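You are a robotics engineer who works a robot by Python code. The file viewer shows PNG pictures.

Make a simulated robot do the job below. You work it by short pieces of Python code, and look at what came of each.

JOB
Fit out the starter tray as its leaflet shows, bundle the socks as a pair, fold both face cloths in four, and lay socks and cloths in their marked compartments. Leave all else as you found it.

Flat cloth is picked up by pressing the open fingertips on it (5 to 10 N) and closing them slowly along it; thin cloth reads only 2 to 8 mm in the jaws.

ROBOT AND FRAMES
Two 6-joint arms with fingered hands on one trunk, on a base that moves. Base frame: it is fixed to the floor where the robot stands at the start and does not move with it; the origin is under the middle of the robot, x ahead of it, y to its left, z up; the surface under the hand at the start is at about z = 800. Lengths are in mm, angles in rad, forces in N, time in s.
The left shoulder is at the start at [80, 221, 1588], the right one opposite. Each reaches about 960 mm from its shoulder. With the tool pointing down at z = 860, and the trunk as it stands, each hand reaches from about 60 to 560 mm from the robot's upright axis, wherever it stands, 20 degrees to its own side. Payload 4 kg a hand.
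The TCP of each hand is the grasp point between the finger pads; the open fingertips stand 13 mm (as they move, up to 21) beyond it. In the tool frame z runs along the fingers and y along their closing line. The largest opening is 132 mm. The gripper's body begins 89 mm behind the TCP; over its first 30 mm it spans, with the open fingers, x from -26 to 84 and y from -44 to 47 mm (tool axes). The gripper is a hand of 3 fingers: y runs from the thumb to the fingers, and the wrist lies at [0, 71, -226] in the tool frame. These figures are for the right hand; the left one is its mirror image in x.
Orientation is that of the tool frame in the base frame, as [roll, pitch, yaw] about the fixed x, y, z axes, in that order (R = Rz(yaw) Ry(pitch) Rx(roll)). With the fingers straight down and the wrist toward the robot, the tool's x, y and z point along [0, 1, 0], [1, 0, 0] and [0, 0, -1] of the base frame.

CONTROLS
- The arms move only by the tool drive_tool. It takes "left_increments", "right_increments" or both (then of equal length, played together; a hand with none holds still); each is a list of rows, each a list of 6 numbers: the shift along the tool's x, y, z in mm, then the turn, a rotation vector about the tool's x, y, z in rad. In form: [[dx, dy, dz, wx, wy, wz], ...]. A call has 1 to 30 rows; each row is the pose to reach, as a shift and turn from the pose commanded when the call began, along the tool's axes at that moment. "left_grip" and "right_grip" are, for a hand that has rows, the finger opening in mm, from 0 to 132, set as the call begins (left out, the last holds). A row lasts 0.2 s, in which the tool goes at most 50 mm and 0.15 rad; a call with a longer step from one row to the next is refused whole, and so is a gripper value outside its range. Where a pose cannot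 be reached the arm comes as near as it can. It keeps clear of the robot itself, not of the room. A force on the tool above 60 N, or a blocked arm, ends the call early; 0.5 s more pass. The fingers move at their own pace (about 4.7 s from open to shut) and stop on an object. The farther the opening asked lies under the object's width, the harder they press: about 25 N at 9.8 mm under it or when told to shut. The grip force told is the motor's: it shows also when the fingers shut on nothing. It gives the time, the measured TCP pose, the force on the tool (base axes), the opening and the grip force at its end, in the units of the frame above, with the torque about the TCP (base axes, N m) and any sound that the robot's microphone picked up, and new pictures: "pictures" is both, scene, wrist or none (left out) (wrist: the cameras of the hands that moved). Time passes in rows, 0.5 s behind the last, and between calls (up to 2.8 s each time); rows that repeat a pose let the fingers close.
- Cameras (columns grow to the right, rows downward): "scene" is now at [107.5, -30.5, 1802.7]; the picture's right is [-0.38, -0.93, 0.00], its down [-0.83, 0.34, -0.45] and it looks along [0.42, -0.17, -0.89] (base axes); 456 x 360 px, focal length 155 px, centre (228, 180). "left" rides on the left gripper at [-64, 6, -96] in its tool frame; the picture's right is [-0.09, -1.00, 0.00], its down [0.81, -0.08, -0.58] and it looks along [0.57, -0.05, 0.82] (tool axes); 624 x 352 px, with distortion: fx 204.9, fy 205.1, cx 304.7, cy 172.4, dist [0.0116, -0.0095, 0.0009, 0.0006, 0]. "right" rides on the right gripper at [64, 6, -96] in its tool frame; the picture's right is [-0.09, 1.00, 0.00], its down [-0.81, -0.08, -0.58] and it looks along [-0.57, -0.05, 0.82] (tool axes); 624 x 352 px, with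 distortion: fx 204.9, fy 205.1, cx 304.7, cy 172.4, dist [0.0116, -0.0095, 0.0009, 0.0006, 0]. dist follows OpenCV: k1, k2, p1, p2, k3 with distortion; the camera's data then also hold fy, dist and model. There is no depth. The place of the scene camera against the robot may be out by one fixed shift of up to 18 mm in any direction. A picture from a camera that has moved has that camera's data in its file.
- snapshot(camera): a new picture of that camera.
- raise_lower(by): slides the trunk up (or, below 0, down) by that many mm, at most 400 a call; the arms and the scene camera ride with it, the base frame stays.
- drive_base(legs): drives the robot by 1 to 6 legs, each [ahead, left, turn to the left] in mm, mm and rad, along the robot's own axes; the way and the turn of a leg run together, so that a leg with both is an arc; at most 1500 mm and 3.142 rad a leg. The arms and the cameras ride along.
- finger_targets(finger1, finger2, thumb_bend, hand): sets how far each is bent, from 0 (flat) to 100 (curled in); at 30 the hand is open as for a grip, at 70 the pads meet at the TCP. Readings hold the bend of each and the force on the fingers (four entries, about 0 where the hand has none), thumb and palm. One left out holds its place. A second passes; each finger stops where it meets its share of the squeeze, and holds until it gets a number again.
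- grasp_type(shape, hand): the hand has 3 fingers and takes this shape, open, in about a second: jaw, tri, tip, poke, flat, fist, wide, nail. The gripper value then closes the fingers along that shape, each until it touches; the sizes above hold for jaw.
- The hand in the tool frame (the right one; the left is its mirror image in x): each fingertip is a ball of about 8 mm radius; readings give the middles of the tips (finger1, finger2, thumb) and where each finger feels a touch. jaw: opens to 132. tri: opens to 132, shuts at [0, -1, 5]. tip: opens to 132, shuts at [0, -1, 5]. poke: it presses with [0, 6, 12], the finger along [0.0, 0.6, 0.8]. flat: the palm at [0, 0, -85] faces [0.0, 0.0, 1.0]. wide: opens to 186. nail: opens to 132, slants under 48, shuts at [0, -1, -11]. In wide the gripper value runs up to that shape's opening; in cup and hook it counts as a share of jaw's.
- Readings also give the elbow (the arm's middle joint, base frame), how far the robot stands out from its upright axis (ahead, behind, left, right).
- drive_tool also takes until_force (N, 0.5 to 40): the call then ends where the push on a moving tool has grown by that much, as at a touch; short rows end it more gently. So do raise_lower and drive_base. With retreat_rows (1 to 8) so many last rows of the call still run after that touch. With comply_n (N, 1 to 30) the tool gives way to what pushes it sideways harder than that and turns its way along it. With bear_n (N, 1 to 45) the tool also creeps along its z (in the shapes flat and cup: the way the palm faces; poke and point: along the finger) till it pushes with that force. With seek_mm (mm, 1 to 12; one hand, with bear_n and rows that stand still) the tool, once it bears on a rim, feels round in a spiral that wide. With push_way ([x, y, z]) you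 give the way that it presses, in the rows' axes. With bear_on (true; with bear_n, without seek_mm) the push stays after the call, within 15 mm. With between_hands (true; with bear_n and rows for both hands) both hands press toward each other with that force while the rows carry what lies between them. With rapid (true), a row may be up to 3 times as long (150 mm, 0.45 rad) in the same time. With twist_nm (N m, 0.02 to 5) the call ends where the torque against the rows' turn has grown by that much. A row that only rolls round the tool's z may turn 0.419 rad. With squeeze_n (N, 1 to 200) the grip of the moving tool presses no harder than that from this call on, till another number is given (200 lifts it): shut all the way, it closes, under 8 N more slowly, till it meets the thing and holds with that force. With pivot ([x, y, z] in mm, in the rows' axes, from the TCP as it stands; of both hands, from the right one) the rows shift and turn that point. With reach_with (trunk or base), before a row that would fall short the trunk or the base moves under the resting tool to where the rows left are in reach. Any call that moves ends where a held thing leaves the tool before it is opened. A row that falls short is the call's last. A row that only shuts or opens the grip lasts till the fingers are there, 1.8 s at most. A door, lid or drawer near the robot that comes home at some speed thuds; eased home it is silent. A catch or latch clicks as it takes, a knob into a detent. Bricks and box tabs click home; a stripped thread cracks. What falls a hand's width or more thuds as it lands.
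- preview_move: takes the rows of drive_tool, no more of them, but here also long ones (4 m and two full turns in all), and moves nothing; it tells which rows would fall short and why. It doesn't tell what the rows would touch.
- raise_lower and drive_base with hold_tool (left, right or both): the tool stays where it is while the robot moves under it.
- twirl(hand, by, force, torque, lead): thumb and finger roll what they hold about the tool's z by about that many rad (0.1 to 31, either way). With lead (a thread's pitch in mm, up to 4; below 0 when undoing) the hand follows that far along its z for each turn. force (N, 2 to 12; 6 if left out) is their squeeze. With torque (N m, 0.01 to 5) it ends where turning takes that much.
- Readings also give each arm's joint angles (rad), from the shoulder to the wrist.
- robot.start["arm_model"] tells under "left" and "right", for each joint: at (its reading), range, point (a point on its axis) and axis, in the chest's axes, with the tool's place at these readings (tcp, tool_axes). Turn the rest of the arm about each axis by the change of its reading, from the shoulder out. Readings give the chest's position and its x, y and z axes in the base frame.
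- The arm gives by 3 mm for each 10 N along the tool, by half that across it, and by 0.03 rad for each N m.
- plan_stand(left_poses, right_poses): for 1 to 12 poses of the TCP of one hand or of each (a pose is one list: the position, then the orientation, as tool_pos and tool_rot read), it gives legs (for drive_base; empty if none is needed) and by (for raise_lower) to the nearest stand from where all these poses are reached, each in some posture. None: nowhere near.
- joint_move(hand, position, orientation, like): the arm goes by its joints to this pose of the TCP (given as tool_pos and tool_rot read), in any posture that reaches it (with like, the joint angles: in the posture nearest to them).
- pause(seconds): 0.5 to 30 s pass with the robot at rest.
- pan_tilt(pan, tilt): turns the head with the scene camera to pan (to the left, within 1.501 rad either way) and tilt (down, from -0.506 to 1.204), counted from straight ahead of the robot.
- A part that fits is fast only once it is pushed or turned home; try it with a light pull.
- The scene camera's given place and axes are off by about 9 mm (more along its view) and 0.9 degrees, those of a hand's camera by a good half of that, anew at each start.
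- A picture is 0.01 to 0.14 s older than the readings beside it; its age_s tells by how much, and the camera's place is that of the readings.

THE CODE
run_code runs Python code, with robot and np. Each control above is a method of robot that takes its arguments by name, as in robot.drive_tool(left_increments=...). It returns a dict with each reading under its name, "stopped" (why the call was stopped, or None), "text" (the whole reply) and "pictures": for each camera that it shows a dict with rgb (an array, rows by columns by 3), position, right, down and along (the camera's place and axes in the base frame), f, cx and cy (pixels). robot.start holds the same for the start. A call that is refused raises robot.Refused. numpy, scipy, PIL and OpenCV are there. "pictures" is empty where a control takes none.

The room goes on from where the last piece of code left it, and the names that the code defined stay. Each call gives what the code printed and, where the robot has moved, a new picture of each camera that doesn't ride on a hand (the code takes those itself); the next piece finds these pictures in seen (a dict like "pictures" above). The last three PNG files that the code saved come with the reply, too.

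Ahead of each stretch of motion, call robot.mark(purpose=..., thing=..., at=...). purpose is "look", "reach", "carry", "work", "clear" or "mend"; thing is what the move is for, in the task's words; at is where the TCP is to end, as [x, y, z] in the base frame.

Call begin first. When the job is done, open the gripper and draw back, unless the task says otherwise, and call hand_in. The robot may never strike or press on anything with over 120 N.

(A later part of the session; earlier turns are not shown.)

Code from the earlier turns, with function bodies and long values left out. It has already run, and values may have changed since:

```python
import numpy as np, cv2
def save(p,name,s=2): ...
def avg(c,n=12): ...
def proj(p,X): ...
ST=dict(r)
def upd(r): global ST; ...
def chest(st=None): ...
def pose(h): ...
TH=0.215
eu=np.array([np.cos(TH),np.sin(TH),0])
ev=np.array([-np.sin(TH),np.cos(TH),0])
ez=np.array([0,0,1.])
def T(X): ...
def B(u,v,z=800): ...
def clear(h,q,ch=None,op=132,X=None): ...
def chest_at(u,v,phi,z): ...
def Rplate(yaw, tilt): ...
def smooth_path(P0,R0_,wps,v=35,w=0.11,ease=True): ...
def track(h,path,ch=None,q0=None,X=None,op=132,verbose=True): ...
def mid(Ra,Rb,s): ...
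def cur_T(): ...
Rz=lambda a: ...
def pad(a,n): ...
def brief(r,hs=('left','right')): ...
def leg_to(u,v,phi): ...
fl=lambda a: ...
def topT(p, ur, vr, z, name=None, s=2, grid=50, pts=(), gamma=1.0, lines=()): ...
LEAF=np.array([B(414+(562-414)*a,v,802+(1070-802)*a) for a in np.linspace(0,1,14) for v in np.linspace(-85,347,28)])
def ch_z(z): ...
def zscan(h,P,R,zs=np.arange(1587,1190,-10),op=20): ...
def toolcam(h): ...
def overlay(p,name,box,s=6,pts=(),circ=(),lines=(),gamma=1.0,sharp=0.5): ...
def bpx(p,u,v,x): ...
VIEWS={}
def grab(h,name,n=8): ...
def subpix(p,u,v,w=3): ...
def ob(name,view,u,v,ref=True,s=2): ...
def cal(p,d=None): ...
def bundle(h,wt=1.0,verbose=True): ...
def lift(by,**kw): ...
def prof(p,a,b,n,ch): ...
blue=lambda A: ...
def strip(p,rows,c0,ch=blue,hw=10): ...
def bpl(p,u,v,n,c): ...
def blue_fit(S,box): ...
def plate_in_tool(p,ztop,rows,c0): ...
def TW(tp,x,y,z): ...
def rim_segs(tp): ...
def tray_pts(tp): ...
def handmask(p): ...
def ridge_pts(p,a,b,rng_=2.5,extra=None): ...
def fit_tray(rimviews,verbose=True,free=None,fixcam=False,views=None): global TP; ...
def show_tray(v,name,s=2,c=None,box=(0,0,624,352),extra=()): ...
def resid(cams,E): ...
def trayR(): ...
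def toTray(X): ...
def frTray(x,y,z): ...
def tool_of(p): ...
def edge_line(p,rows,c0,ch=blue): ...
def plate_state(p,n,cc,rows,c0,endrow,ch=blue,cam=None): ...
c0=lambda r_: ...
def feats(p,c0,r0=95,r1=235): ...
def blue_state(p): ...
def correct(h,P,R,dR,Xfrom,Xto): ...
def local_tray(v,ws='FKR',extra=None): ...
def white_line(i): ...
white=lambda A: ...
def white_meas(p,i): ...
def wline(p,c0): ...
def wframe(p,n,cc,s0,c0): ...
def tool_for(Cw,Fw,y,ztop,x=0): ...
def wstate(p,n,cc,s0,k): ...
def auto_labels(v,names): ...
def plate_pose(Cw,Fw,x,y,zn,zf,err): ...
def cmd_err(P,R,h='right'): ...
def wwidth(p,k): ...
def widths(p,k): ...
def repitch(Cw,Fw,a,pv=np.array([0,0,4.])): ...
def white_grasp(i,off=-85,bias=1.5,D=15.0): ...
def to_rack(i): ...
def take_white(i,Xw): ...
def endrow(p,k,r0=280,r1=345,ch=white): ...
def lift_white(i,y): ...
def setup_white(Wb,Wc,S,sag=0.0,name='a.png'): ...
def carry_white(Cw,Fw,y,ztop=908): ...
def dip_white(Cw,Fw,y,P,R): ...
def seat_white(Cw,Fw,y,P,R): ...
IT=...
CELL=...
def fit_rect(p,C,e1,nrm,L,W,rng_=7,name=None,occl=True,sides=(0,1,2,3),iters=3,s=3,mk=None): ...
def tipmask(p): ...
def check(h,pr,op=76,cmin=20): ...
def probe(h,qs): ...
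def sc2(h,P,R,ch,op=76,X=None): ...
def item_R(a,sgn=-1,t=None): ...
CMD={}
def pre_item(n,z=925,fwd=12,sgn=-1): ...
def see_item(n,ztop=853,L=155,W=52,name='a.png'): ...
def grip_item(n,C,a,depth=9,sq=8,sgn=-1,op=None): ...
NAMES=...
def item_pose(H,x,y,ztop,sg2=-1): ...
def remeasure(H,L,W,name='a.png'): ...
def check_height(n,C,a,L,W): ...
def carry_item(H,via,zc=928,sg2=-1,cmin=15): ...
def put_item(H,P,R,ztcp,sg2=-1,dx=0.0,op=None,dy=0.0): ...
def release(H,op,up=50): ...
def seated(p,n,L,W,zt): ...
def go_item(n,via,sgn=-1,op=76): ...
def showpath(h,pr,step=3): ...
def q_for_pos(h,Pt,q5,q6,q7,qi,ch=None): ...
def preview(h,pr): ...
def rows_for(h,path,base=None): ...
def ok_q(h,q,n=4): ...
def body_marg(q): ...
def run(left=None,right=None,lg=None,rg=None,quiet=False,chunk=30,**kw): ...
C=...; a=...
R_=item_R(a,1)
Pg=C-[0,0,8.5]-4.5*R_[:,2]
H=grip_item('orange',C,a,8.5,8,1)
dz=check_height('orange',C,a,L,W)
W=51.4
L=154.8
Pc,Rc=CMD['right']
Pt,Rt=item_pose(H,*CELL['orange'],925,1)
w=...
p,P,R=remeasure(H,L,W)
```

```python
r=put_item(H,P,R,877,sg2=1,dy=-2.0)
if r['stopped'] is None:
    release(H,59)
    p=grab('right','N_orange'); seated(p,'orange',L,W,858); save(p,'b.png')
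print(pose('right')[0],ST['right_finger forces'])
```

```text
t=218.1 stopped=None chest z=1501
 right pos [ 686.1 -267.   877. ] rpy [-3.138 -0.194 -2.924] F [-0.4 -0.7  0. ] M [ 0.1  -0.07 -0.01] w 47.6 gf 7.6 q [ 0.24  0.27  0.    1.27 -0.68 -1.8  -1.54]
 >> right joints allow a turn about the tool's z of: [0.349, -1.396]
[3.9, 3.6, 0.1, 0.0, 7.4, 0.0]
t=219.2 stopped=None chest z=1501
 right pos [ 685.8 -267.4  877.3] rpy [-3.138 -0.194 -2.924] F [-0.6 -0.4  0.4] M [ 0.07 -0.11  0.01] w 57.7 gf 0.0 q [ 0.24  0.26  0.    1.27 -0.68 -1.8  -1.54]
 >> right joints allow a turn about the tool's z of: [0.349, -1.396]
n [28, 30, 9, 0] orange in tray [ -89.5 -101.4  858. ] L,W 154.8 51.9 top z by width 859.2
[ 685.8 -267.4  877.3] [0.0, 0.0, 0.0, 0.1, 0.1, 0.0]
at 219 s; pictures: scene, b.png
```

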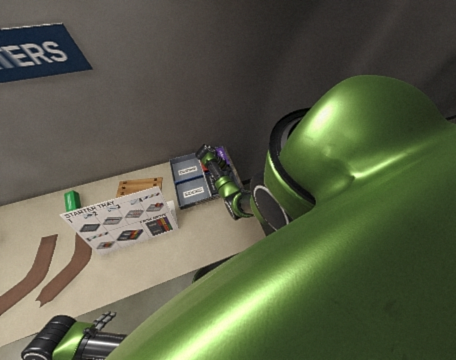

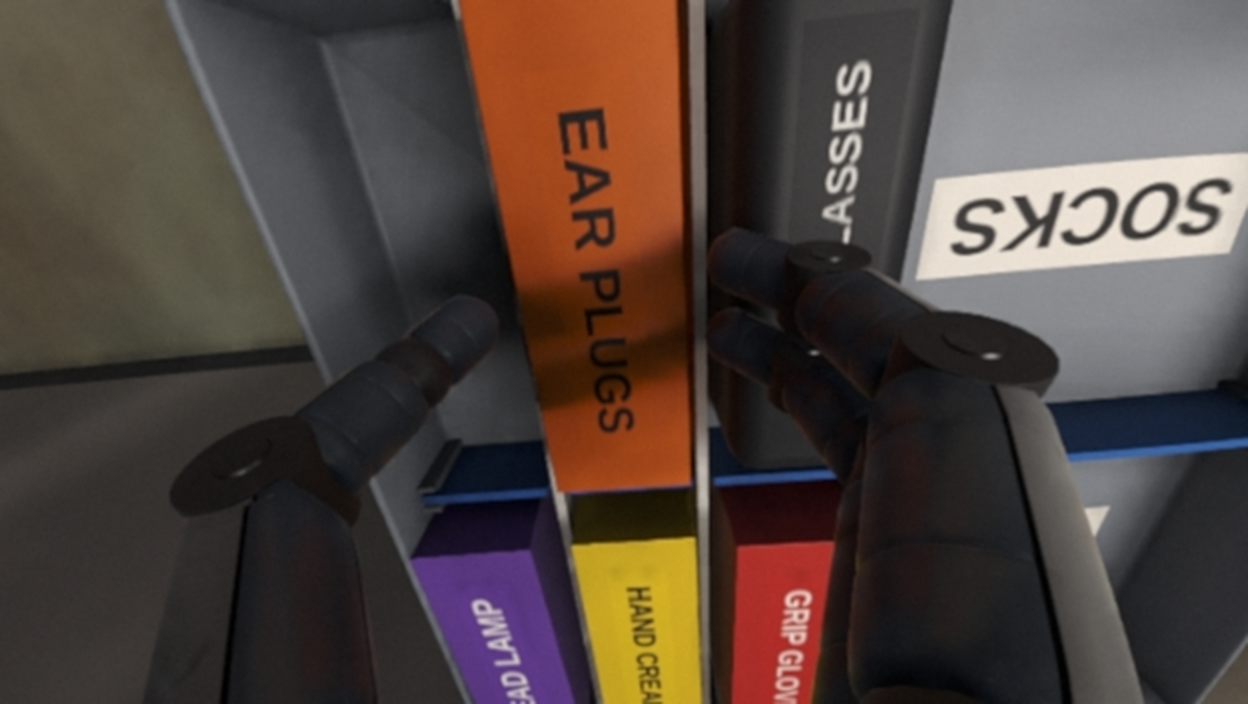

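```python
u,v,a=IT['green']; res=[]
for v0 in range(400,760,40):
  for phi in (0.3,0.41,0.6,0.8,1.0):
    for z in (1400,1450,1501):
      for t in (-0.2,-0.3):
        ch=chest_at(23,v0,phi,z); R_=item_R(a,1,t); o=[]
        for zz in (845,918):
            s,q=sc2('right',B(u,v,zz),R_,ch)
            o.append((s,clear('right',q,ch,76).min() if q is not None else -1,q))
        s=min(x[0] for x in o); c=min(x[1] for x in o)
        if s>0.9 and c>50: res.append((v0,phi,z,t,round(s,1),round(c),o[0][2].round(2)))
for x in res[:40]: print(x)
print(len(res))
for z in (1400,1450,1501):
  for t in (-0.2,-0.3):
    for phi in (0.41,0.6):
      print('put',z,t,phi,[round(sc2('right',frTray(*CELL['green'],zz),Rplate(TH+np.pi/2,t),chest_at(23,-251,phi,z))[0],1) for zz in (875,925)])
```

```text
(400, 0.3, 1400, -0.3, np.float64(1.1), 60, array([-0.3 ,  0.78,  0.  ,  0.61, -0.75, -1.47, -0.96]))
(400, 0.41, 1400, -0.2, np.float64(1.4), 54, array([-0.17,  0.73,  0.  ,  0.7 , -0.71, -1.57, -1.07]))
(400, 0.41, 1400, -0.3, np.float64(1.8), 53, array([-0.18,  0.64,  0.  ,  0.85, -0.75, -1.55, -1.03]))
(400, 0.41, 1450, -0.3, np.float64(1.0), 69, array([-0.18,  0.72,  0.  ,  0.55, -0.76, -1.39, -0.88]))
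(400, 0.6, 1400, -0.2, np.float64(1.6), 51, array([ 0.04,  0.55,  0.  ,  1.02, -0.72, -1.66, -1.18]))
(400, 0.6, 1400, -0.3, np.float64(2.0), 50, array([ 0.03,  0.48,  0.  ,  1.12, -0.75, -1.62, -1.12]))
(400, 0.6, 1450, -0.2, np.float64(1.7), 61, array([ 0.04,  0.59,  0.  ,  0.81, -0.72, -1.52, -1.06]))
(400, 0.6, 1450, -0.3, np.float64(2.0), 61, array([ 0.03,  0.51,  0.  ,  0.93, -0.75, -1.5 , -1.01]))
(400, 0.6, 1501, -0.3, np.float64(1.2), 80, array([ 0.03,  0.6 ,  0.  ,  0.62, -0.78, -1.34, -0.86]))
(400, 0.8, 1400, -0.2, np.float64(1.4), 55, array([ 0.29,  0.42,  0.  ,  1.24, -0.73, -1.69, -1.26]))
(400, 0.8, 1400, -0.3, np.float64(1.8), 55, array([ 0.27,  0.35,  0.  ,  1.32, -0.75, -1.64, -1.2 ]))
(400, 0.8, 1450, -0.2, np.float64(2.2), 64, array([ 0.29,  0.43,  0.  ,  1.07, -0.72, -1.57, -1.16]))
(400, 0.8, 1450, -0.3, np.float64(2.7), 65, array([ 0.27,  0.37,  0.  ,  1.15, -0.75, -1.53, -1.1 ]))
(400, 0.8, 1501, -0.2, np.float64(1.8), 76, array([ 0.29,  0.49,  0.  ,  0.83, -0.73, -1.43, -1.04]))
(400, 0.8, 1501, -0.3, np.float64(2.1), 77, array([ 0.27,  0.41,  0.  ,  0.93, -0.76, -1.4 , -0.98]))
(400, 1.0, 1400, -0.2, np.float64(1.4), 68, array([ 0.55,  0.32,  0.  ,  1.39, -0.73, -1.69, -1.34]))
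(400, 1.0, 1400, -0.3, np.float64(1.9), 68, array([ 0.54,  0.26,  0.  ,  1.46, -0.75, -1.63, -1.28]))
(400, 1.0, 1450, -0.2, np.float64(2.3), 75, array([ 0.55,  0.32,  0.  ,  1.23, -0.72, -1.57, -1.25]))
(400, 1.0, 1450, -0.3, np.float64(2.8), 77, array([ 0.54,  0.26,  0.  ,  1.31, -0.75, -1.52, -1.18]))
(400, 1.0, 1501, -0.2, np.float64(2.3), 84, array([ 0.55,  0.36,  0.  ,  1.03, -0.73, -1.45, -1.13]))
(400, 1.0, 1501, -0.3, np.float64(2.6), 87, array([ 0.54,  0.29,  0.  ,  1.11, -0.76, -1.4 , -1.07]))
(440, 0.3, 1400, -0.2, np.float64(1.3), 66, array([-0.23,  0.76,  0.  ,  0.65, -0.72, -1.52, -1.09]))
(440, 0.3, 1400, -0.3, np.float64(1.7), 65, array([-0.24,  0.66,  0.  ,  0.82, -0.75, -1.51, -1.06]))
(440, 0.41, 1400, -0.2, np.float64(1.9), 61, array([-0.11,  0.64,  0.  ,  0.88, -0.72, -1.59, -1.16]))
(440, 0.41, 1400, -0.3, np.float64(2.2), 61, array([-0.12,  0.56,  0.  ,  1.  , -0.75, -1.56, -1.12]))
(440, 0.41, 1450, -0.2, np.float64(1.1), 76, array([-0.11,  0.7 ,  0.  ,  0.6 , -0.73, -1.43, -1.03]))
(440, 0.41, 1450, -0.3, np.float64(1.6), 74, array([-0.12,  0.6 ,  0.  ,  0.77, -0.76, -1.42, -0.99]))
(440, 0.6, 1400, -0.2, np.float64(1.7), 62, array([ 0.11,  0.48,  0.  ,  1.14, -0.72, -1.65, -1.25]))
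(440, 0.6, 1400, -0.3, np.float64(2.1), 62, array([ 0.09,  0.42,  0.  ,  1.22, -0.75, -1.6 , -1.2 ]))
(440, 0.6, 1450, -0.2, np.float64(2.1), 71, array([ 0.11,  0.51,  0.  ,  0.95, -0.72, -1.53, -1.15]))
(440, 0.6, 1450, -0.3, np.float64(2.4), 72, array([ 0.09,  0.43,  0.  ,  1.05, -0.75, -1.49, -1.09]))
(440, 0.6, 1501, -0.2, np.float64(1.3), 87, array([ 0.11,  0.58,  0.  ,  0.66, -0.74, -1.37, -1.  ]))
(440, 0.6, 1501, -0.3, np.float64(1.7), 85, array([ 0.09,  0.49,  0.  ,  0.8 , -0.77, -1.35, -0.96]))
(440, 0.8, 1400, -0.2, np.float64(1.6), 70, array([ 0.35,  0.36,  0.  ,  1.33, -0.73, -1.67, -1.33]))
(440, 0.8, 1400, -0.3, np.float64(2.1), 70, array([ 0.34,  0.3 ,  0.  ,  1.4 , -0.75, -1.61, -1.27]))
(440, 0.8, 1450, -0.2, np.float64(2.4), 77, array([ 0.35,  0.37,  0.  ,  1.16, -0.72, -1.55, -1.23]))
(440, 0.8, 1450, -0.3, np.float64(2.9), 79, array([ 0.34,  0.31,  0.  ,  1.24, -0.75, -1.5 , -1.17]))
(440, 0.8, 1501, -0.2, np.float64(2.1), 87, array([ 0.36,  0.41,  0.  ,  0.95, -0.73, -1.42, -1.12]))
(440, 0.8, 1501, -0.3, np.float64(2.4), 90, array([ 0.34,  0.34,  0.  ,  1.04, -0.76, -1.38, -1.05]))
(440, 1.0, 1400, -0.2, np.float64(1.7), 84, array([ 0.63,  0.27,  0.  ,  1.45, -0.72, -1.65, -1.41]))
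248
put 1400 -0.2 0.41 [np.float64(2.6), np.float64(1.7)]
put 1400 -0.2 0.6 [np.float64(3.0), np.float64(2.1)]
put 1400 -0.3 0.41 [np.float64(3.3), np.float64(2.4)]
put 1400 -0.3 0.6 [np.float64(3.4), np.float64(2.8)]
put 1450 -0.2 0.41 [np.float64(3.5), np.float64(2.6)]
put 1450 -0.2 0.6 [np.float64(3.9), np.float64(3.0)]
put 1450 -0.3 0.41 [np.float64(4.2), np.float64(3.3)]
put 1450 -0.3 0.6 [np.float64(3.2), np.float64(3.4)]
put 1501 -0.2 0.41 [np.float64(3.9), np.float64(3.6)]
put 1501 -0.2 0.6 [np.float64(4.0), np.float64(3.9)]
put 1501 -0.3 0.41 [np.float64(4.1), np.float64(4.2)]
put 1501 -0.3 0.6 [np.float64(3.3), np.float64(3.2)]
at 219 s; pictures: none, as the robot has not moved
```

```python
u,v,a=IT['green']
for v0 in (460,500,540):
  for t in (-0.2,-0.25,-0.3):
    ch=chest_at(23,v0,0.6,1501); o=[sc2('right',B(u,v,zz),item_R(a,1,t),ch) for zz in (845,918)]
    print(v0,t,[round(x[0],1) for x in o],[round(clear('right',x[1],ch,76).min()) for x in o])
o,Rb=cur_T(); res=[]
stances=[chest_at(23+17*np.sin(np.pi*s),-251+751*s,0.41+0.19*s,1501) for s in np.linspace(0,1,25)]+[chest_at(23,-251+751*s,0.6,1501) for s in np.linspace(0,1,25)]
for x in range(160,400,30):
  for y in range(-260,0,30):
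    for yaw in (0.6,0.9,1.2,1.5):
      for t in (-0.25,):
        P_=o+Rb@[x,y,0]+[0,0,935]; R_=Rb@Rplate(yaw,t); s,q=sc2('right',P_,R_,chest())
        if q is None or s<1.2: continue
        c=min(clear('right',q,ch,76).min() for ch in stances)
        res.append((round(c),x,y,yaw,round(s,1),q.round(2)))
res.sort(key=lambda a:-a[1]); 
for r_ in [r_ for r_ in res if r_[0]>75][:25]: print(r_)
```

```text
460 -0.2 [np.float64(1.5), np.float64(2.5)] [90, 96]
460 -0.25 [np.float64(1.7), np.float64(2.6)] [89, 96]
460 -0.3 [np.float64(1.9), np.float64(2.8)] [90, 97]
500 -0.2 [np.float64(1.9), np.float64(2.8)] [101, 107]
500 -0.25 [np.float64(2.0), np.float64(2.9)] [101, 108]
500 -0.3 [np.float64(2.2), np.float64(3.0)] [103, 109]
540 -0.2 [np.float64(2.1), np.float64(3.0)] [114, 120]
540 -0.25 [np.float64(2.3), np.float64(3.1)] [116, 122]
540 -0.3 [np.float64(2.4), np.float64(3.2)] [115, 122]
at 219 s; pictures: none, as the robot has not moved
```

```python
res=[]
for x in range(160,400,30):
  for y in range(-380,60,40):
    for yaw in (0.6,0.9,1.2,1.5,1.9):
      for t in (-0.25,0):
        P_=o+Rb@[x,y,0]+[0,0,935]; R_=Rb@Rplate(yaw,t); s,q=sc2('right',P_,R_,chest())
        if q is None or s<0.8: continue
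        c=min(clear('right',q,ch,76).min() for ch in stances[::2])
        res.append((round(c),x,y,yaw,t,round(s,1),q.round(2)))
res.sort(key=lambda a:-a[0]); print(len(res))
for r_ in res[:25]: print(r_)
```

```text
137
(117, 220, -140, 1.9, -0.25, np.float64(0.8), array([-1.1 , -0.66,  0.  ,  2.26, -0.68, -1.91, -0.84]))
(105, 190, -220, 1.9, 0, np.float64(1.1), array([-0.64, -0.76,  0.  ,  2.32, -0.67, -1.76, -1.32]))
(100, 190, -260, 1.5, 0, np.float64(1.4), array([-0.25, -0.73,  0.  ,  2.31, -0.67, -1.78, -1.33]))
(99, 220, -180, 1.9, -0.25, np.float64(1.1), array([-0.93, -0.76,  0.  ,  2.3 , -0.7 , -1.75, -0.93]))
(99, 220, -180, 1.9, 0, np.float64(1.0), array([-0.73, -0.61,  0.  ,  2.26, -0.67, -1.88, -1.3 ]))
(95, 220, -220, 1.5, -0.25, np.float64(1.2), array([-0.68, -0.74,  0.  ,  2.29, -0.67, -1.86, -0.82]))
(94, 250, -140, 1.9, -0.25, np.float64(1.5), array([-0.93, -0.61,  0.  ,  2.24, -0.72, -1.82, -0.99]))
(93, 190, -300, 1.2, 0, np.float64(1.1), array([ 0.11, -0.68,  0.  ,  2.29, -0.69, -1.77, -1.4 ]))
(89, 220, -260, 1.2, -0.25, np.float64(1.2), array([-0.37, -0.72,  0.  ,  2.28, -0.68, -1.87, -0.84]))
(88, 280, -100, 1.9, -0.25, np.float64(1.1), array([-0.93, -0.47,  0.  ,  2.16, -0.73, -1.87, -1.04]))
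(87, 190, -300, 0.9, -0.25, np.float64(0.9), array([-0.08, -0.75,  0.  ,  2.29, -0.67, -1.85, -0.82]))
(82, 220, -220, 1.9, 0, np.float64(2.1), array([-0.51, -0.68,  0.  ,  2.29, -0.69, -1.71, -1.46]))
(82, 310, -60, 1.9, -0.25, np.float64(0.8), array([-0.93, -0.33,  0.  ,  2.06, -0.74, -1.91, -1.07]))
(78, 220, -260, 1.5, 0, np.float64(1.8), array([-0.2 , -0.64,  0.  ,  2.27, -0.69, -1.79, -1.4 ]))
(77, 250, -180, 1.9, -0.25, np.float64(1.9), array([-0.74, -0.7 ,  0.  ,  2.28, -0.73, -1.66, -1.1 ]))
(77, 250, -180, 1.9, 0, np.float64(1.4), array([-0.62, -0.54,  0.  ,  2.23, -0.69, -1.84, -1.42]))
(73, 250, -220, 1.5, -0.25, np.float64(1.6), array([-0.55, -0.67,  0.  ,  2.26, -0.71, -1.81, -0.96]))
(72, 220, -300, 1.2, -0.25, np.float64(1.0), array([-0.04, -0.74,  0.  ,  2.29, -0.73, -1.64, -1.08]))
(72, 220, -300, 1.2, 0, np.float64(1.6), array([ 0.09, -0.59,  0.  ,  2.25, -0.69, -1.82, -1.41]))
(72, 280, -140, 1.9, -0.25, np.float64(2.1), array([-0.8 , -0.55,  0.  ,  2.21, -0.73, -1.75, -1.12]))
(67, 250, -260, 1.2, -0.25, np.float64(1.2), array([-0.3 , -0.63,  0.  ,  2.25, -0.7 , -1.86, -0.93]))
(65, 220, -300, 0.9, -0.25, np.float64(1.0), array([-0.06, -0.66,  0.  ,  2.26, -0.69, -1.89, -0.87]))
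(65, 310, -100, 1.9, -0.25, np.float64(1.6), array([-0.82, -0.41,  0.  ,  2.13, -0.74, -1.82, -1.13]))
(64, 220, -260, 1.9, 0, np.float64(1.4), array([-0.22, -0.73,  0.  ,  2.31, -0.69, -1.5 , -1.66]))
(59, 220, -300, 1.5, 0, np.float64(1.8), array([ 0.07, -0.65,  0.  ,  2.28, -0.7 , -1.61, -1.61]))
at 219 s; pictures: none, as the robot has not moved
```

```python
o,Rb=cur_T(); Ptr=o+Rb@[220,-220,0]+[0,0,935]; Rtr=Rb@Rplate(1.5,-0.25)
Pc,Rc=CMD['right']
pr=smooth_path(Pc,Rc,[(Pc+[0,0,35],Rc),(B(480,-385,930),mid(Rc,Rtr,0.5)),(Ptr,Rtr)],v=42,w=0.12)
w=track('right',pr,op=76); print(np.round([body_marg(q) for q in w['qs']],2)); pv=preview('right',pr); print(pv[:200])
assert pv.startswith('every')
robot.mark(purpose='clear',thing=NAMES['orange'],at=fl(Ptr))
r=run(right=pr,rg=76)
robot.mark(purpose='look',thing='floor on the way to the green plasters box',at=fl(Ptr))
r=upd(robot.pan_tilt(pan=0.25,tilt=1.1)); p=avg('scene',6); save(p,'a.png',3)
```

```text
right 11 rows {'clear': 201.32, 'marg': 0.14, 'jump': 0.24} end q [-0.68 -0.74  0.    2.29 -0.67 -1.86 -0.82]
[0.75 0.73 0.68 0.63 0.62 0.53 0.43 0.33 0.23 0.14 0.11]
every row is in reach
right fingertips at the last pose, as now bent (base frame): [[355.0, -263.0, 926.0], [375.0, -251.0, 933.0], [404.0, -321.0, 931.0]]
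t=222.9 stopped=None chest z=1501
 right pos [ 383.4 -288.8  934.9] rpy [ 3.142  0.251 -2.585] F [ 0.9  0.1 -0.1] M [ 0.02  0.13 -0.01] w 75.3 gf 0.1 q [-0.71 -0.74  0.    2.29 -0.67 -1.87 -0.8 ]
 >> right joints allow a turn about the tool's z of: [0.524, -1.396]
at 225 s; pictures: scene, a.png
```

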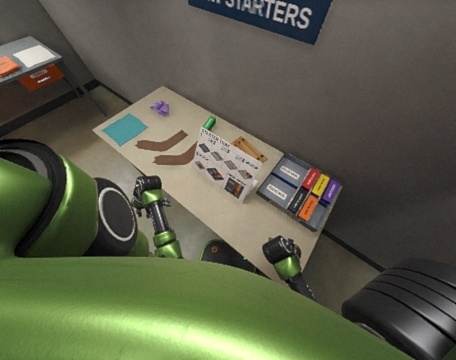

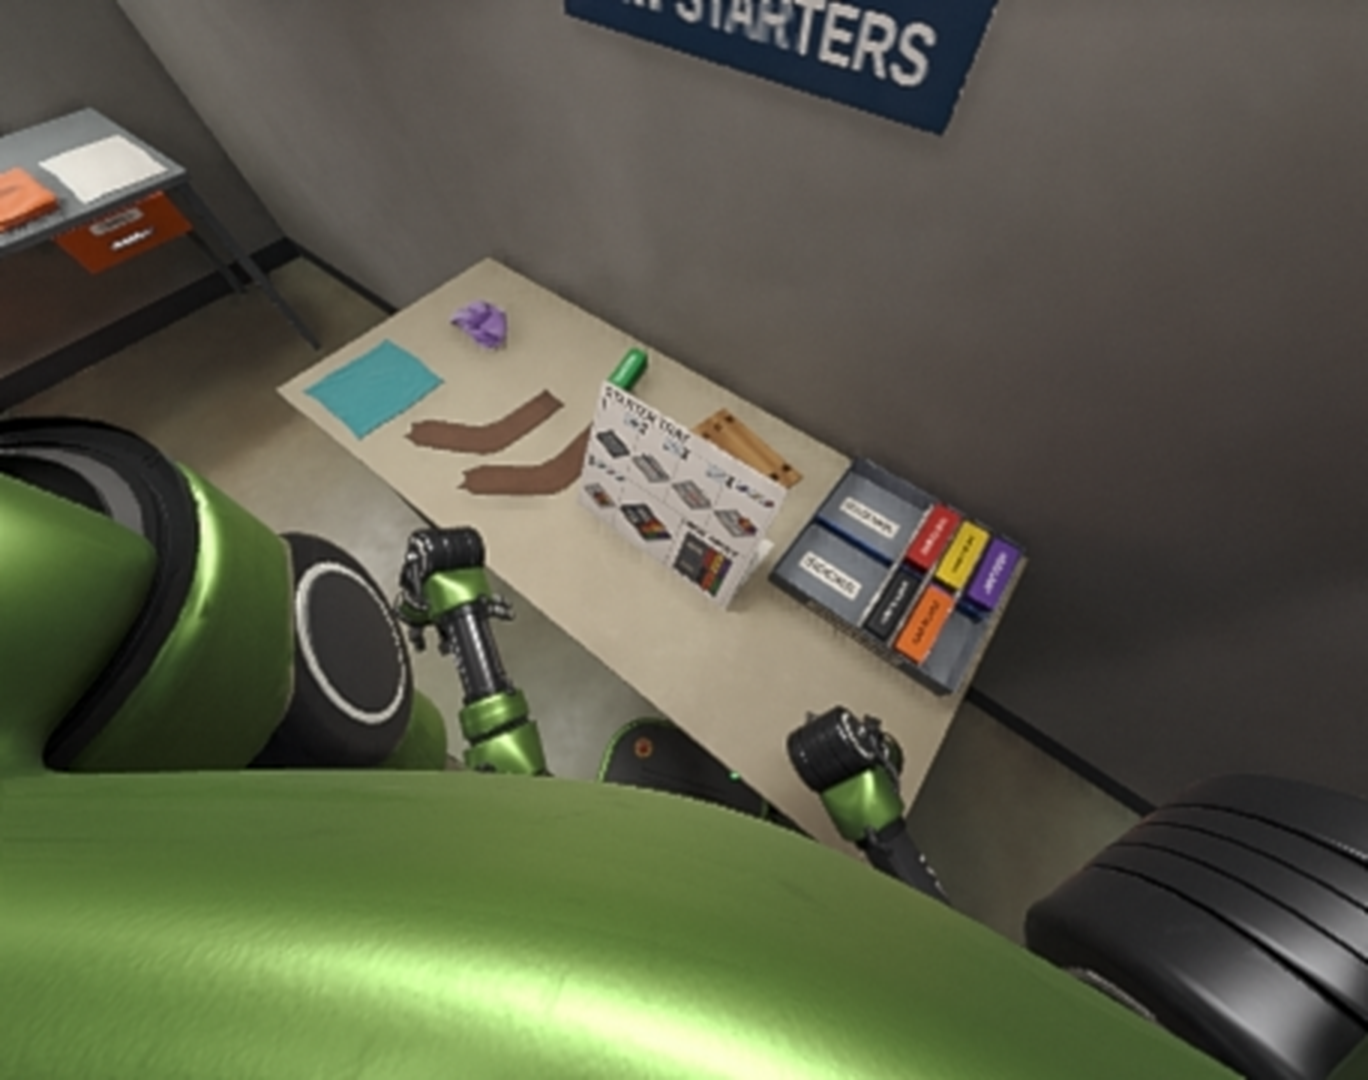

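```python
leg=leg_to(20,480,0.6); print(leg)
robot.mark(purpose='reach',thing=NAMES['green'],at=fl(B(757,505,850)))
r=upd(robot.drive_base(legs=[leg])); CMD={'left':None,'right':None}; brief(r); print(ST['robot x, y, heading'],T(cur_T()[0]))
p=avg('scene',10); VIEWS['S_left1']=p; save(p,'a.png',3); topT(p,(150,950),(250,1280),803,'b.png',s=1.3)
```

```text
[352.9574043244823, 641.692214612518, 0.18599999999999994]
t=228.7 stopped=None chest z=1501
 left pos [-231.1  933.3  948.9] rpy [ 3.14  -0.002  1.51 ] F [-0.9  0.3 -0.1] M [-0.05 -0.14  0.01] w 131.8 gf 0.1 q [ 0.65 -0.36  0.    2.15 -0.71 -1.76 -1.69]
 right pos [232.5 485.9 934.6] rpy [ 3.142  0.253 -2.393] F [0.6 0.  0.5] M [ 0.    0.12 -0.02] w 75.3 gf 0.0 q [-0.71 -0.74  0.    2.29 -0.67 -1.87 -0.8 ]
[-73.1, 474.0, 0.822] [ 29.71  478.683   0.   ]
at 229 s; pictures: scene, a.png, b.png
```

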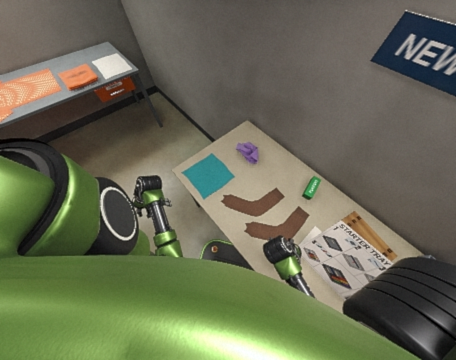

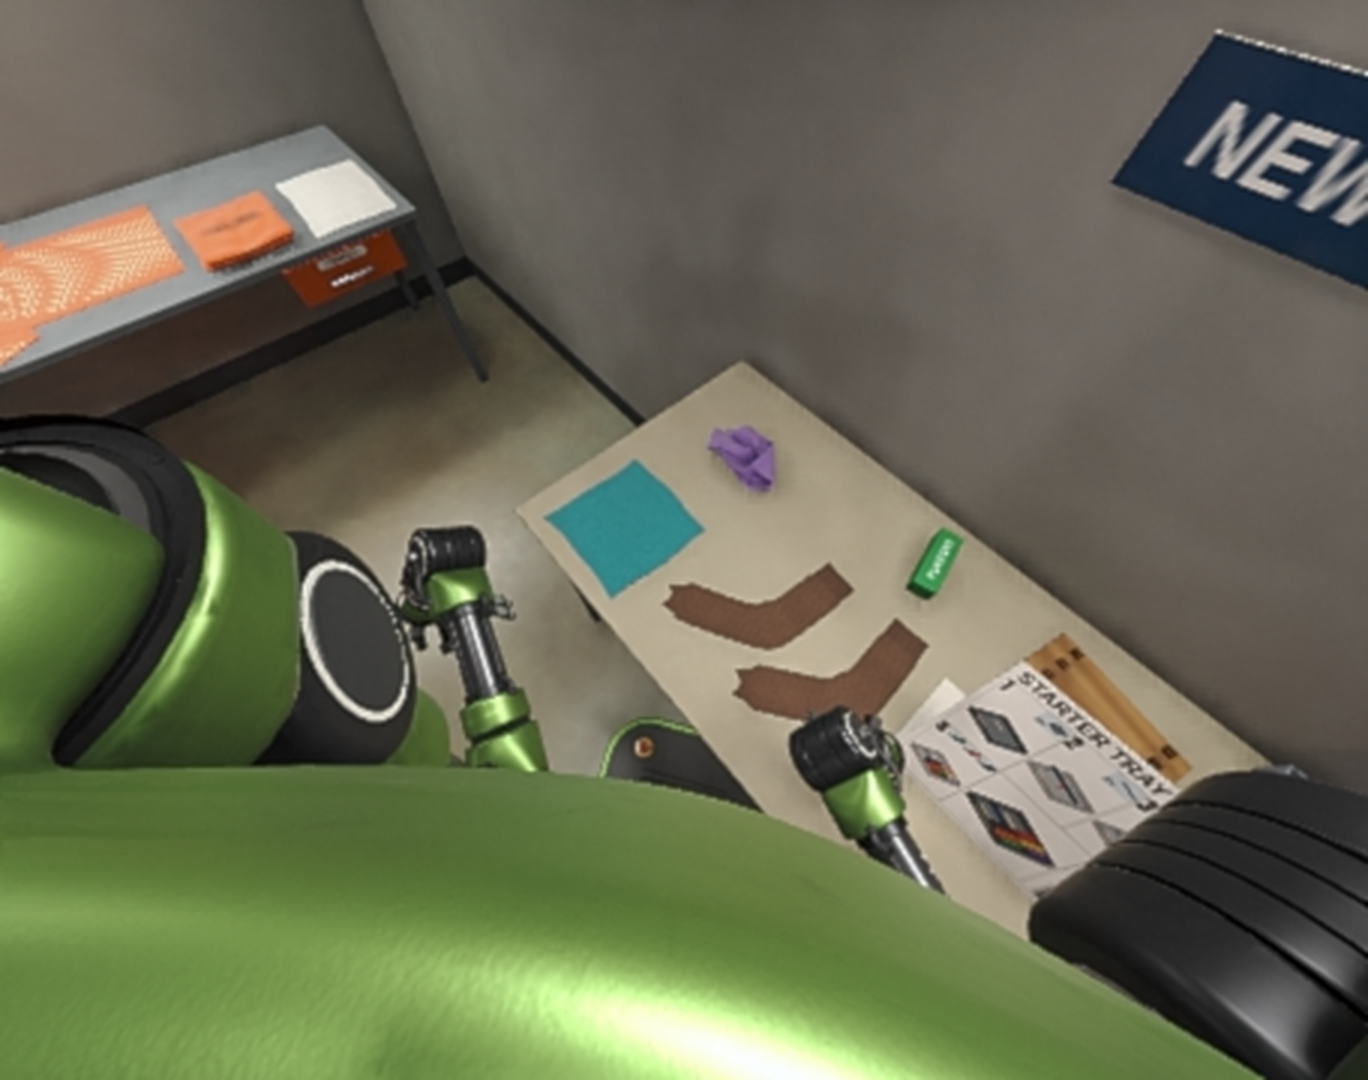

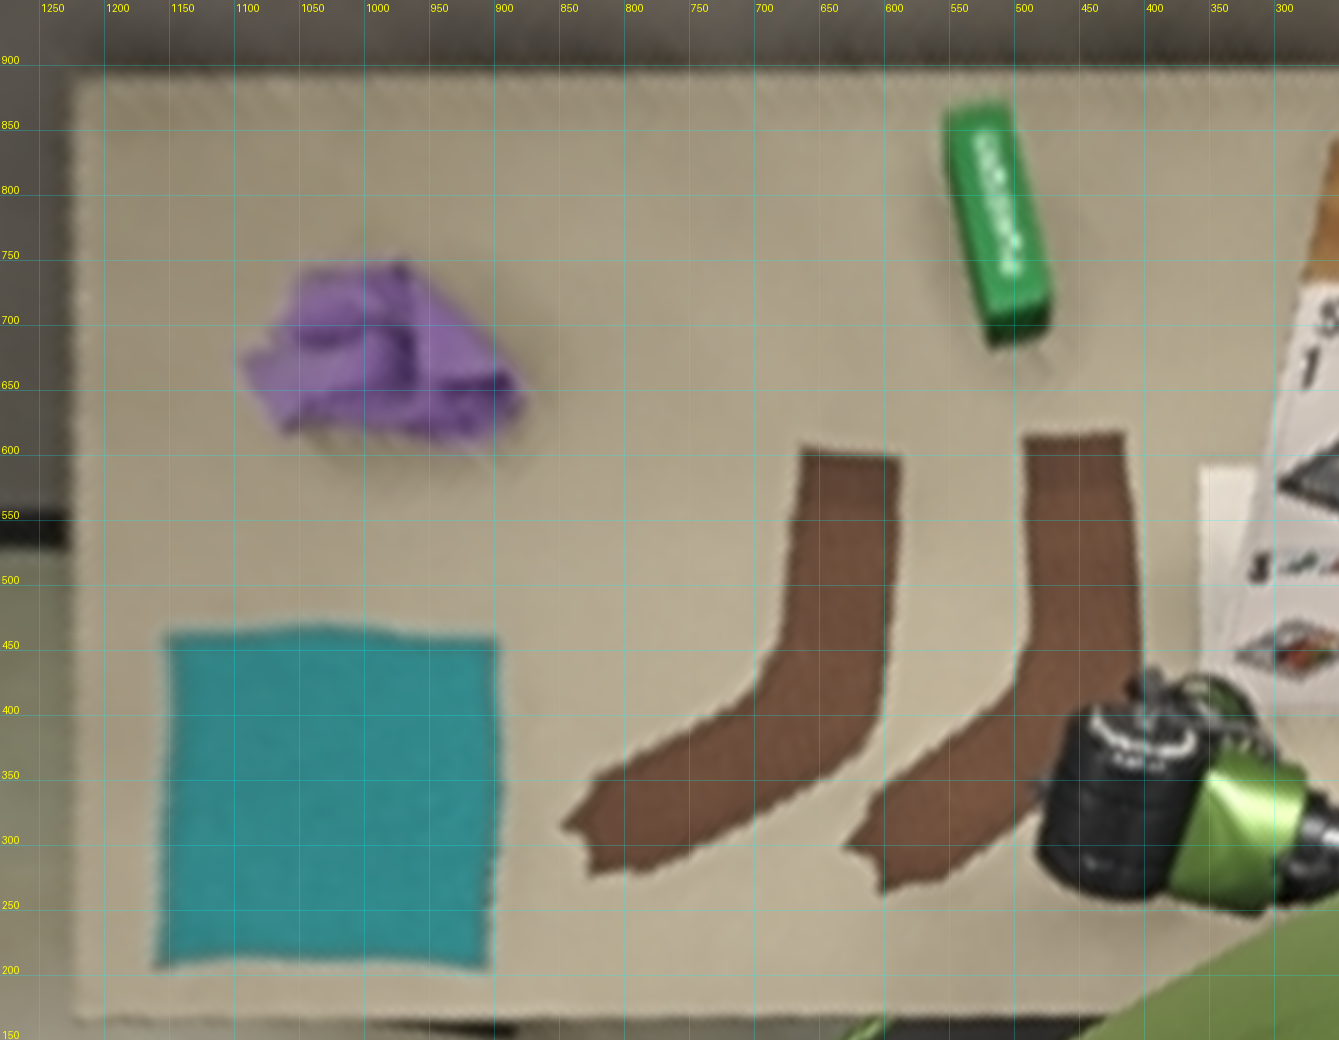

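```python
p=grab('right','sock_far'); save(p,'b.png')
IT['green']=(766,503,0.22); TI=-0.25
Pp,Rp=pre_item('green',z=922,fwd=8,sgn=1); Pc,Rc=pose('right')
pr=smooth_path(Pc,Rc,[(B(480,480,935),mid(Rc,Rp,0.4)),(Pp,Rp)],v=42,w=0.12)
w=track('right',pr,op=76); print(np.round([body_marg(q) for q in w['qs']],2)); pv=preview('right',pr); print(pv[:200])
assert pv.startswith('every') and w['clear']>40
robot.mark(purpose='reach',thing=NAMES['green'],at=fl(B(766,503,850)))
r=run(right=pr)
p,C,a,L,W=see_item('green',853,150,50)
```

```text
right 12 rows {'clear': 69.67, 'marg': 0.19, 'jump': 0.17} end q [ 0.18  0.39  0.    1.2  -0.73 -1.53 -1.27]
[0.17 0.27 0.37 0.47 0.56 0.65 0.74 0.83 0.92 0.95 0.98 1.  ]
every row is in reach
right fingertips at the last pose, as now bent (base frame): [[605.0, 690.0, 913.0], [626.0, 700.0, 920.0], [654.0, 610.0, 918.0]]
t=232.0 stopped=None chest z=1501
 right pos [633.5 653.2 921.4] rpy [-3.138  0.248 -2.704] F [ 0.8 -0.2  0.8] M [ 0.04  0.16 -0.01] w 75.3 gf 0.1 q [ 0.18  0.38  0.    1.23 -0.74 -1.54 -1.28]
 >> right joints allow a turn about the tool's z of: [4.538, -1.571]
n [29, 30, 9, 0] green [768.7 500.6 853. ] ang 0.228 L,W 150.0 49.5
at 232 s; pictures: scene, b.png, a.png
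```

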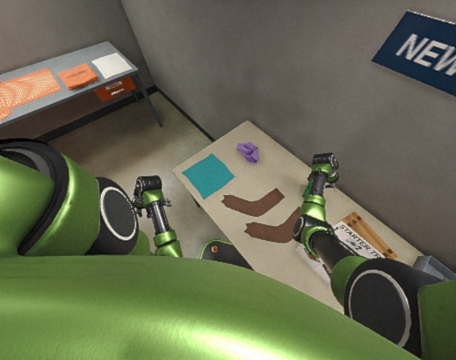

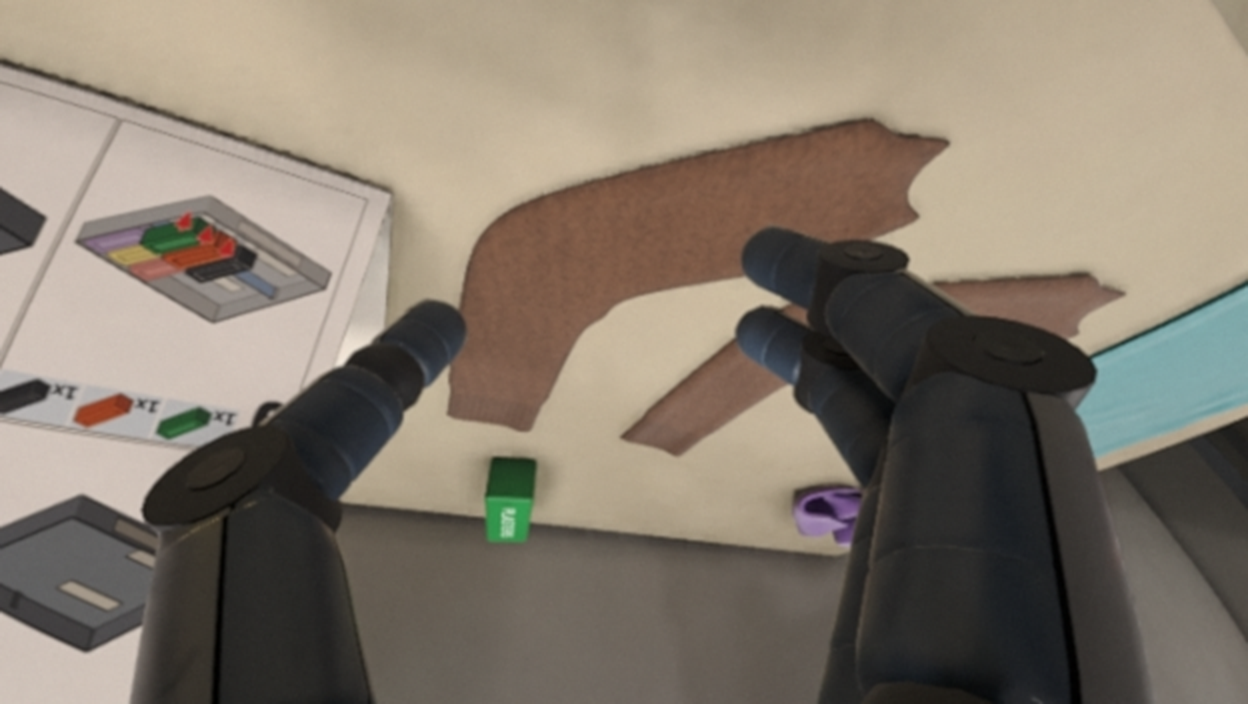

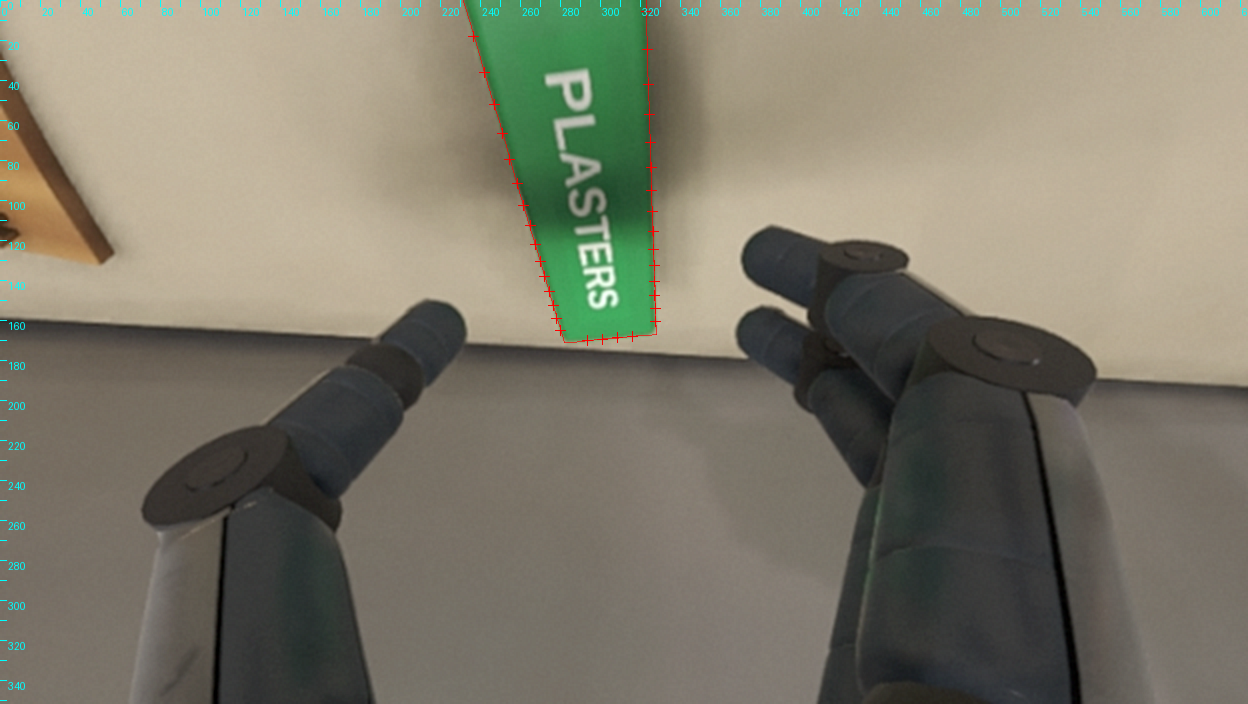

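```python
p1=VIEWS['sock_far']; p2=VIEWS['I_green']
e1=np.array([np.cos(TH+a),np.sin(TH+a),0]); e2=np.cross(ez,e1)
cs=[C+i*L/2*e1+j*W/2*e2 for i,j in((1,1),(1,-1),(-1,-1),(-1,1),(1,1))]; cb=[c-[0,0,50] for c in cs]
overlay(p1,'a.png',(225,215,290,285),14,lines=[proj(cal(p1),np.array(cs)),proj(cal(p1),np.array(cb))])
print(proj(cal(p1),np.array(cs[:4])),proj(cal(p2),np.array(cs[:4])))
```

```text
[[263.343 271.224]
 [244.182 270.764]
 [243.078 250.09 ]
 [267.132 251.072]] [[328.224 167.178]
 [282.121 171.381]
 [227.329 -14.972]
 [322.001 -29.692]]
at 232 s; pictures: a.png
```

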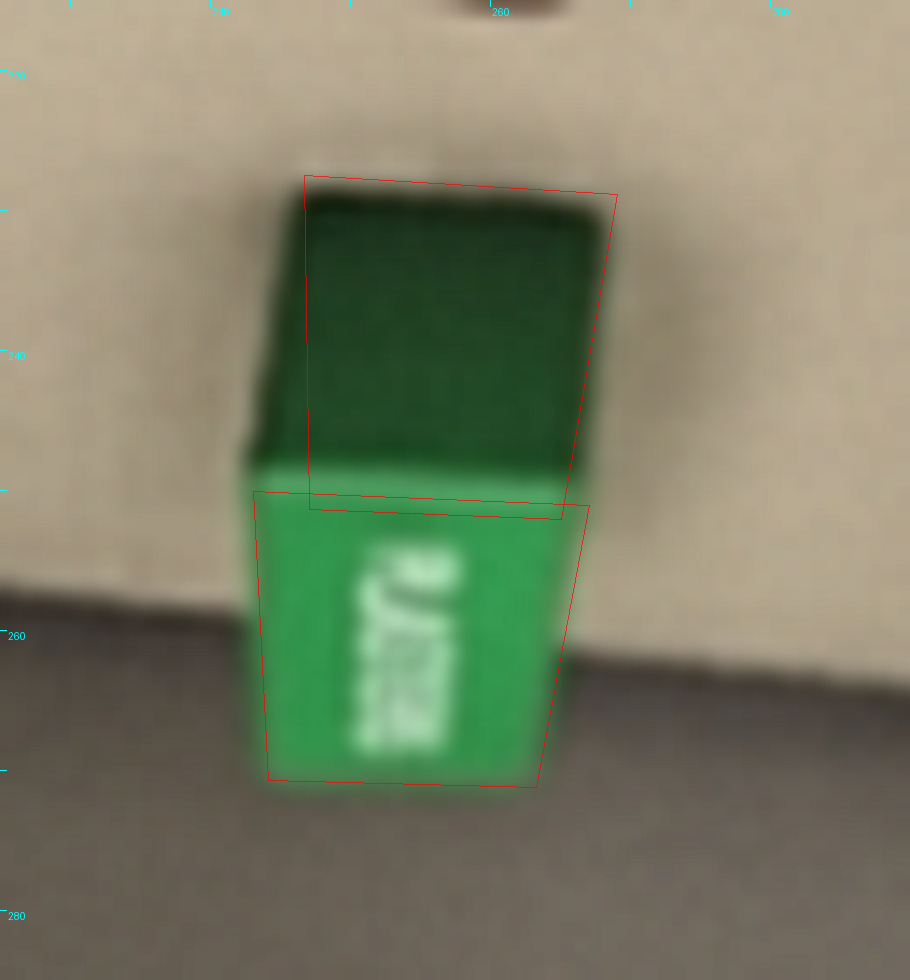

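```python
H=grip_item('green',C,a,9.5,10,1)
dz=check_height('green',C,a,L,W); print(H); save(VIEWS['K_green'],'a.png')
```

```text
t=235.9 stopped=None chest z=1501
 right pos [643.6 652.3 848.1] rpy [-3.14   0.25  -2.698] F [0.6 0.1 0.8] M [ 0.    0.14 -0.03] w 48.0 gf 9.7 q [ 0.2   0.45  0.    0.9  -0.76 -1.34 -1.12]
 >> right joints allow a turn about the tool's z of: [4.538, -1.571]
[4.5, 4.3, 0.0, 0.1, 9.1, 0.0] [[11.6, 32.3, 5.7], [-11.9, 32.3, 5.0], [-0.4, -32.3, 4.0]]
n [29, 30, 9, 0] W far 49.55 near 47.81 -> top z 847.5 W 51.4
{'n': 'green', 'C': array([-0.989,  0.793, -4.534]), 'e1': array([ 0.969, -0.   , -0.248]), 'up': array([-0.248, -0.002, -0.969])}
at 236 s; pictures: scene, a.png
```

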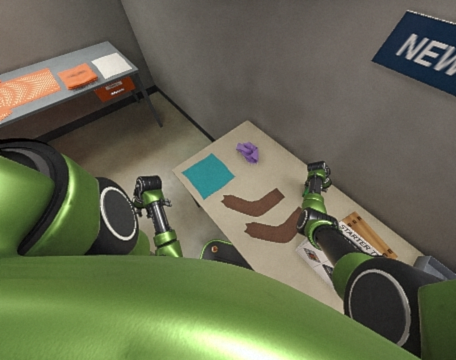

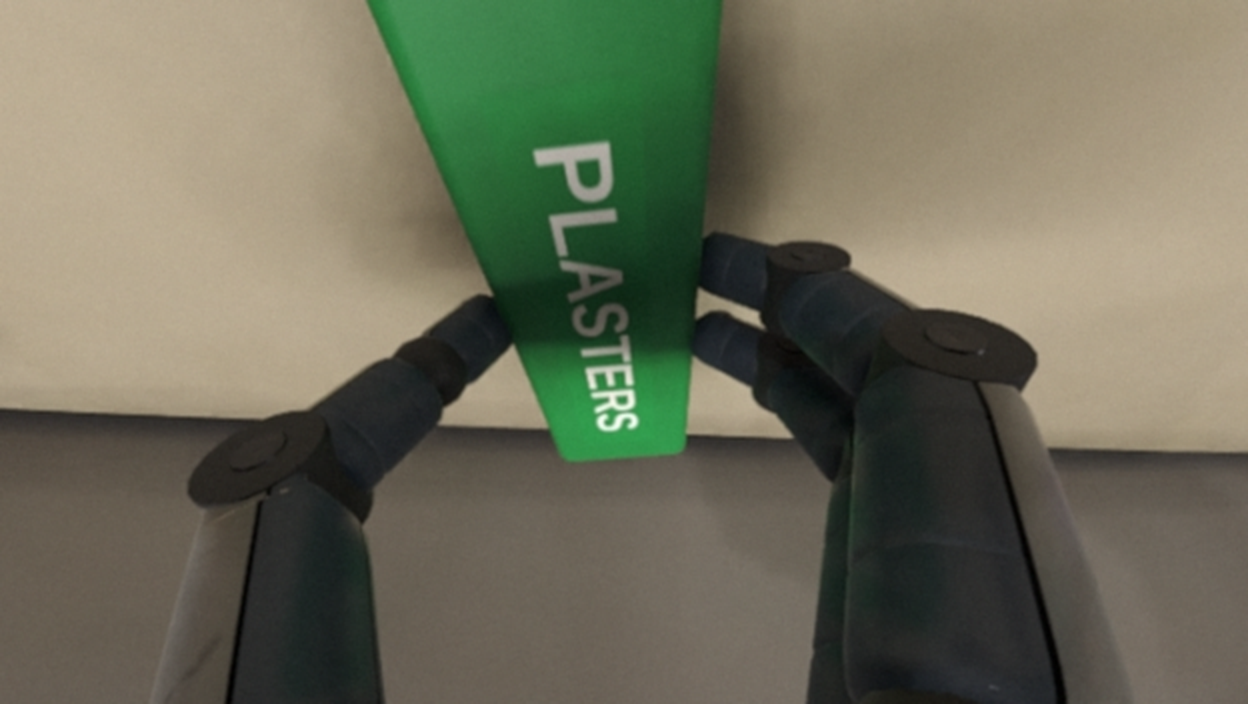

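```python
H['C']=H['C']+H['up']*dz; W=51.4
o,Rb=cur_T(); Ptr=o+Rb@[215,-215,0]+[0,0,935]; Rtr=Rb@Rplate(1.5,-0.25); Pc,Rc=CMD['right']
pr=[(Pc+[0,0,4],Rc)]+smooth_path(Pc+[0,0,4],Rc,[(Pc+[0,0,40]-12*eu,Rc),(B(520,485,935),mid(Rc,Rtr,0.5)),(Ptr,Rtr)],v=40,w=0.12)
w=track('right',pr,op=55); print(np.round([body_marg(q) for q in w['qs']],2)); pv=preview('right',pr); print(pv[:100])
box=np.array([[a_*82,b_*28,c_] for a_ in(-1,0,1) for b_ in(-1,1) for c_ in(5,-47)]); F=np.c_[H['e1'],np.cross(H['up'],H['e1']),H['up']]
bc=lambda P,R:np.linalg.norm((P+(H['C']+box@F.T)@R.T)[:,None]-LEAF[None],axis=2).min()
print('box',round(min(bc(P,R) for P,R in pr)),'drive',round(min(bc(Ptr-s*ev-5*eu,Rtr) for s in np.arange(0,760,20))),round(min(clear('right',w['q'],chest_at(25,480-s,0.607,1501),55).min() for s in np.arange(0,760,20))))
assert pv.startswith('every') and w['clear']>40
robot.mark(purpose='carry',thing=NAMES['green'],at=fl(frTray(*CELL['green'],877)))
F0=np.array(ST['right_force']); r=run(right=pr); print('load',np.array(ST['right_force'])-F0,ST['right_finger forces'])
p=grab('right','green_trav'); P,R=tool_of(p); C2,e1,L2,W2=fit_rect(p,P+R@H['C'],R@H['e1'],R@H['up'],L,W,rng_=5,name='a.png',sides=(0,1)); print(R.T@(C2-P)-H['C'],W2)
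```

```text
right 14 rows {'clear': 74.92, 'marg': 0.14, 'jump': 0.18} end q [-0.7  -0.75  0.    2.29 -0.67 -1.87 -0.81]
[1.03 1.   0.95 0.91 0.88 0.82 0.73 0.63 0.54 0.44 0.35 0.25 0.15 0.1 ]
every row is in reach
right fingertips at the last pose, as now bent (base frame): [[201.0, 503.0, 9
box 82 drive 46 106
t=239.5 stopped=None chest z=1501
 right pos [229.5 486.1 936.3] rpy [-3.14   0.248 -2.392] F [ 0.8  0.3 -0.8] M [-0.02  0.13 -0.04] w 48.0 gf 9.9 q [-0.72 -0.75  0.    2.3  -0.66 -1.89 -0.79]
 >> right joints allow a turn about the tool's z of: [0.524, -1.571]
load [ 0.2  0.2 -1.6] [4.6, 4.5, 0.0, 0.0, 9.0, 0.0]
n [24, 16, 0, 0] [ 0.    -0.537  0.001] 51.4730859532674
at 239 s; pictures: scene, a.png
```

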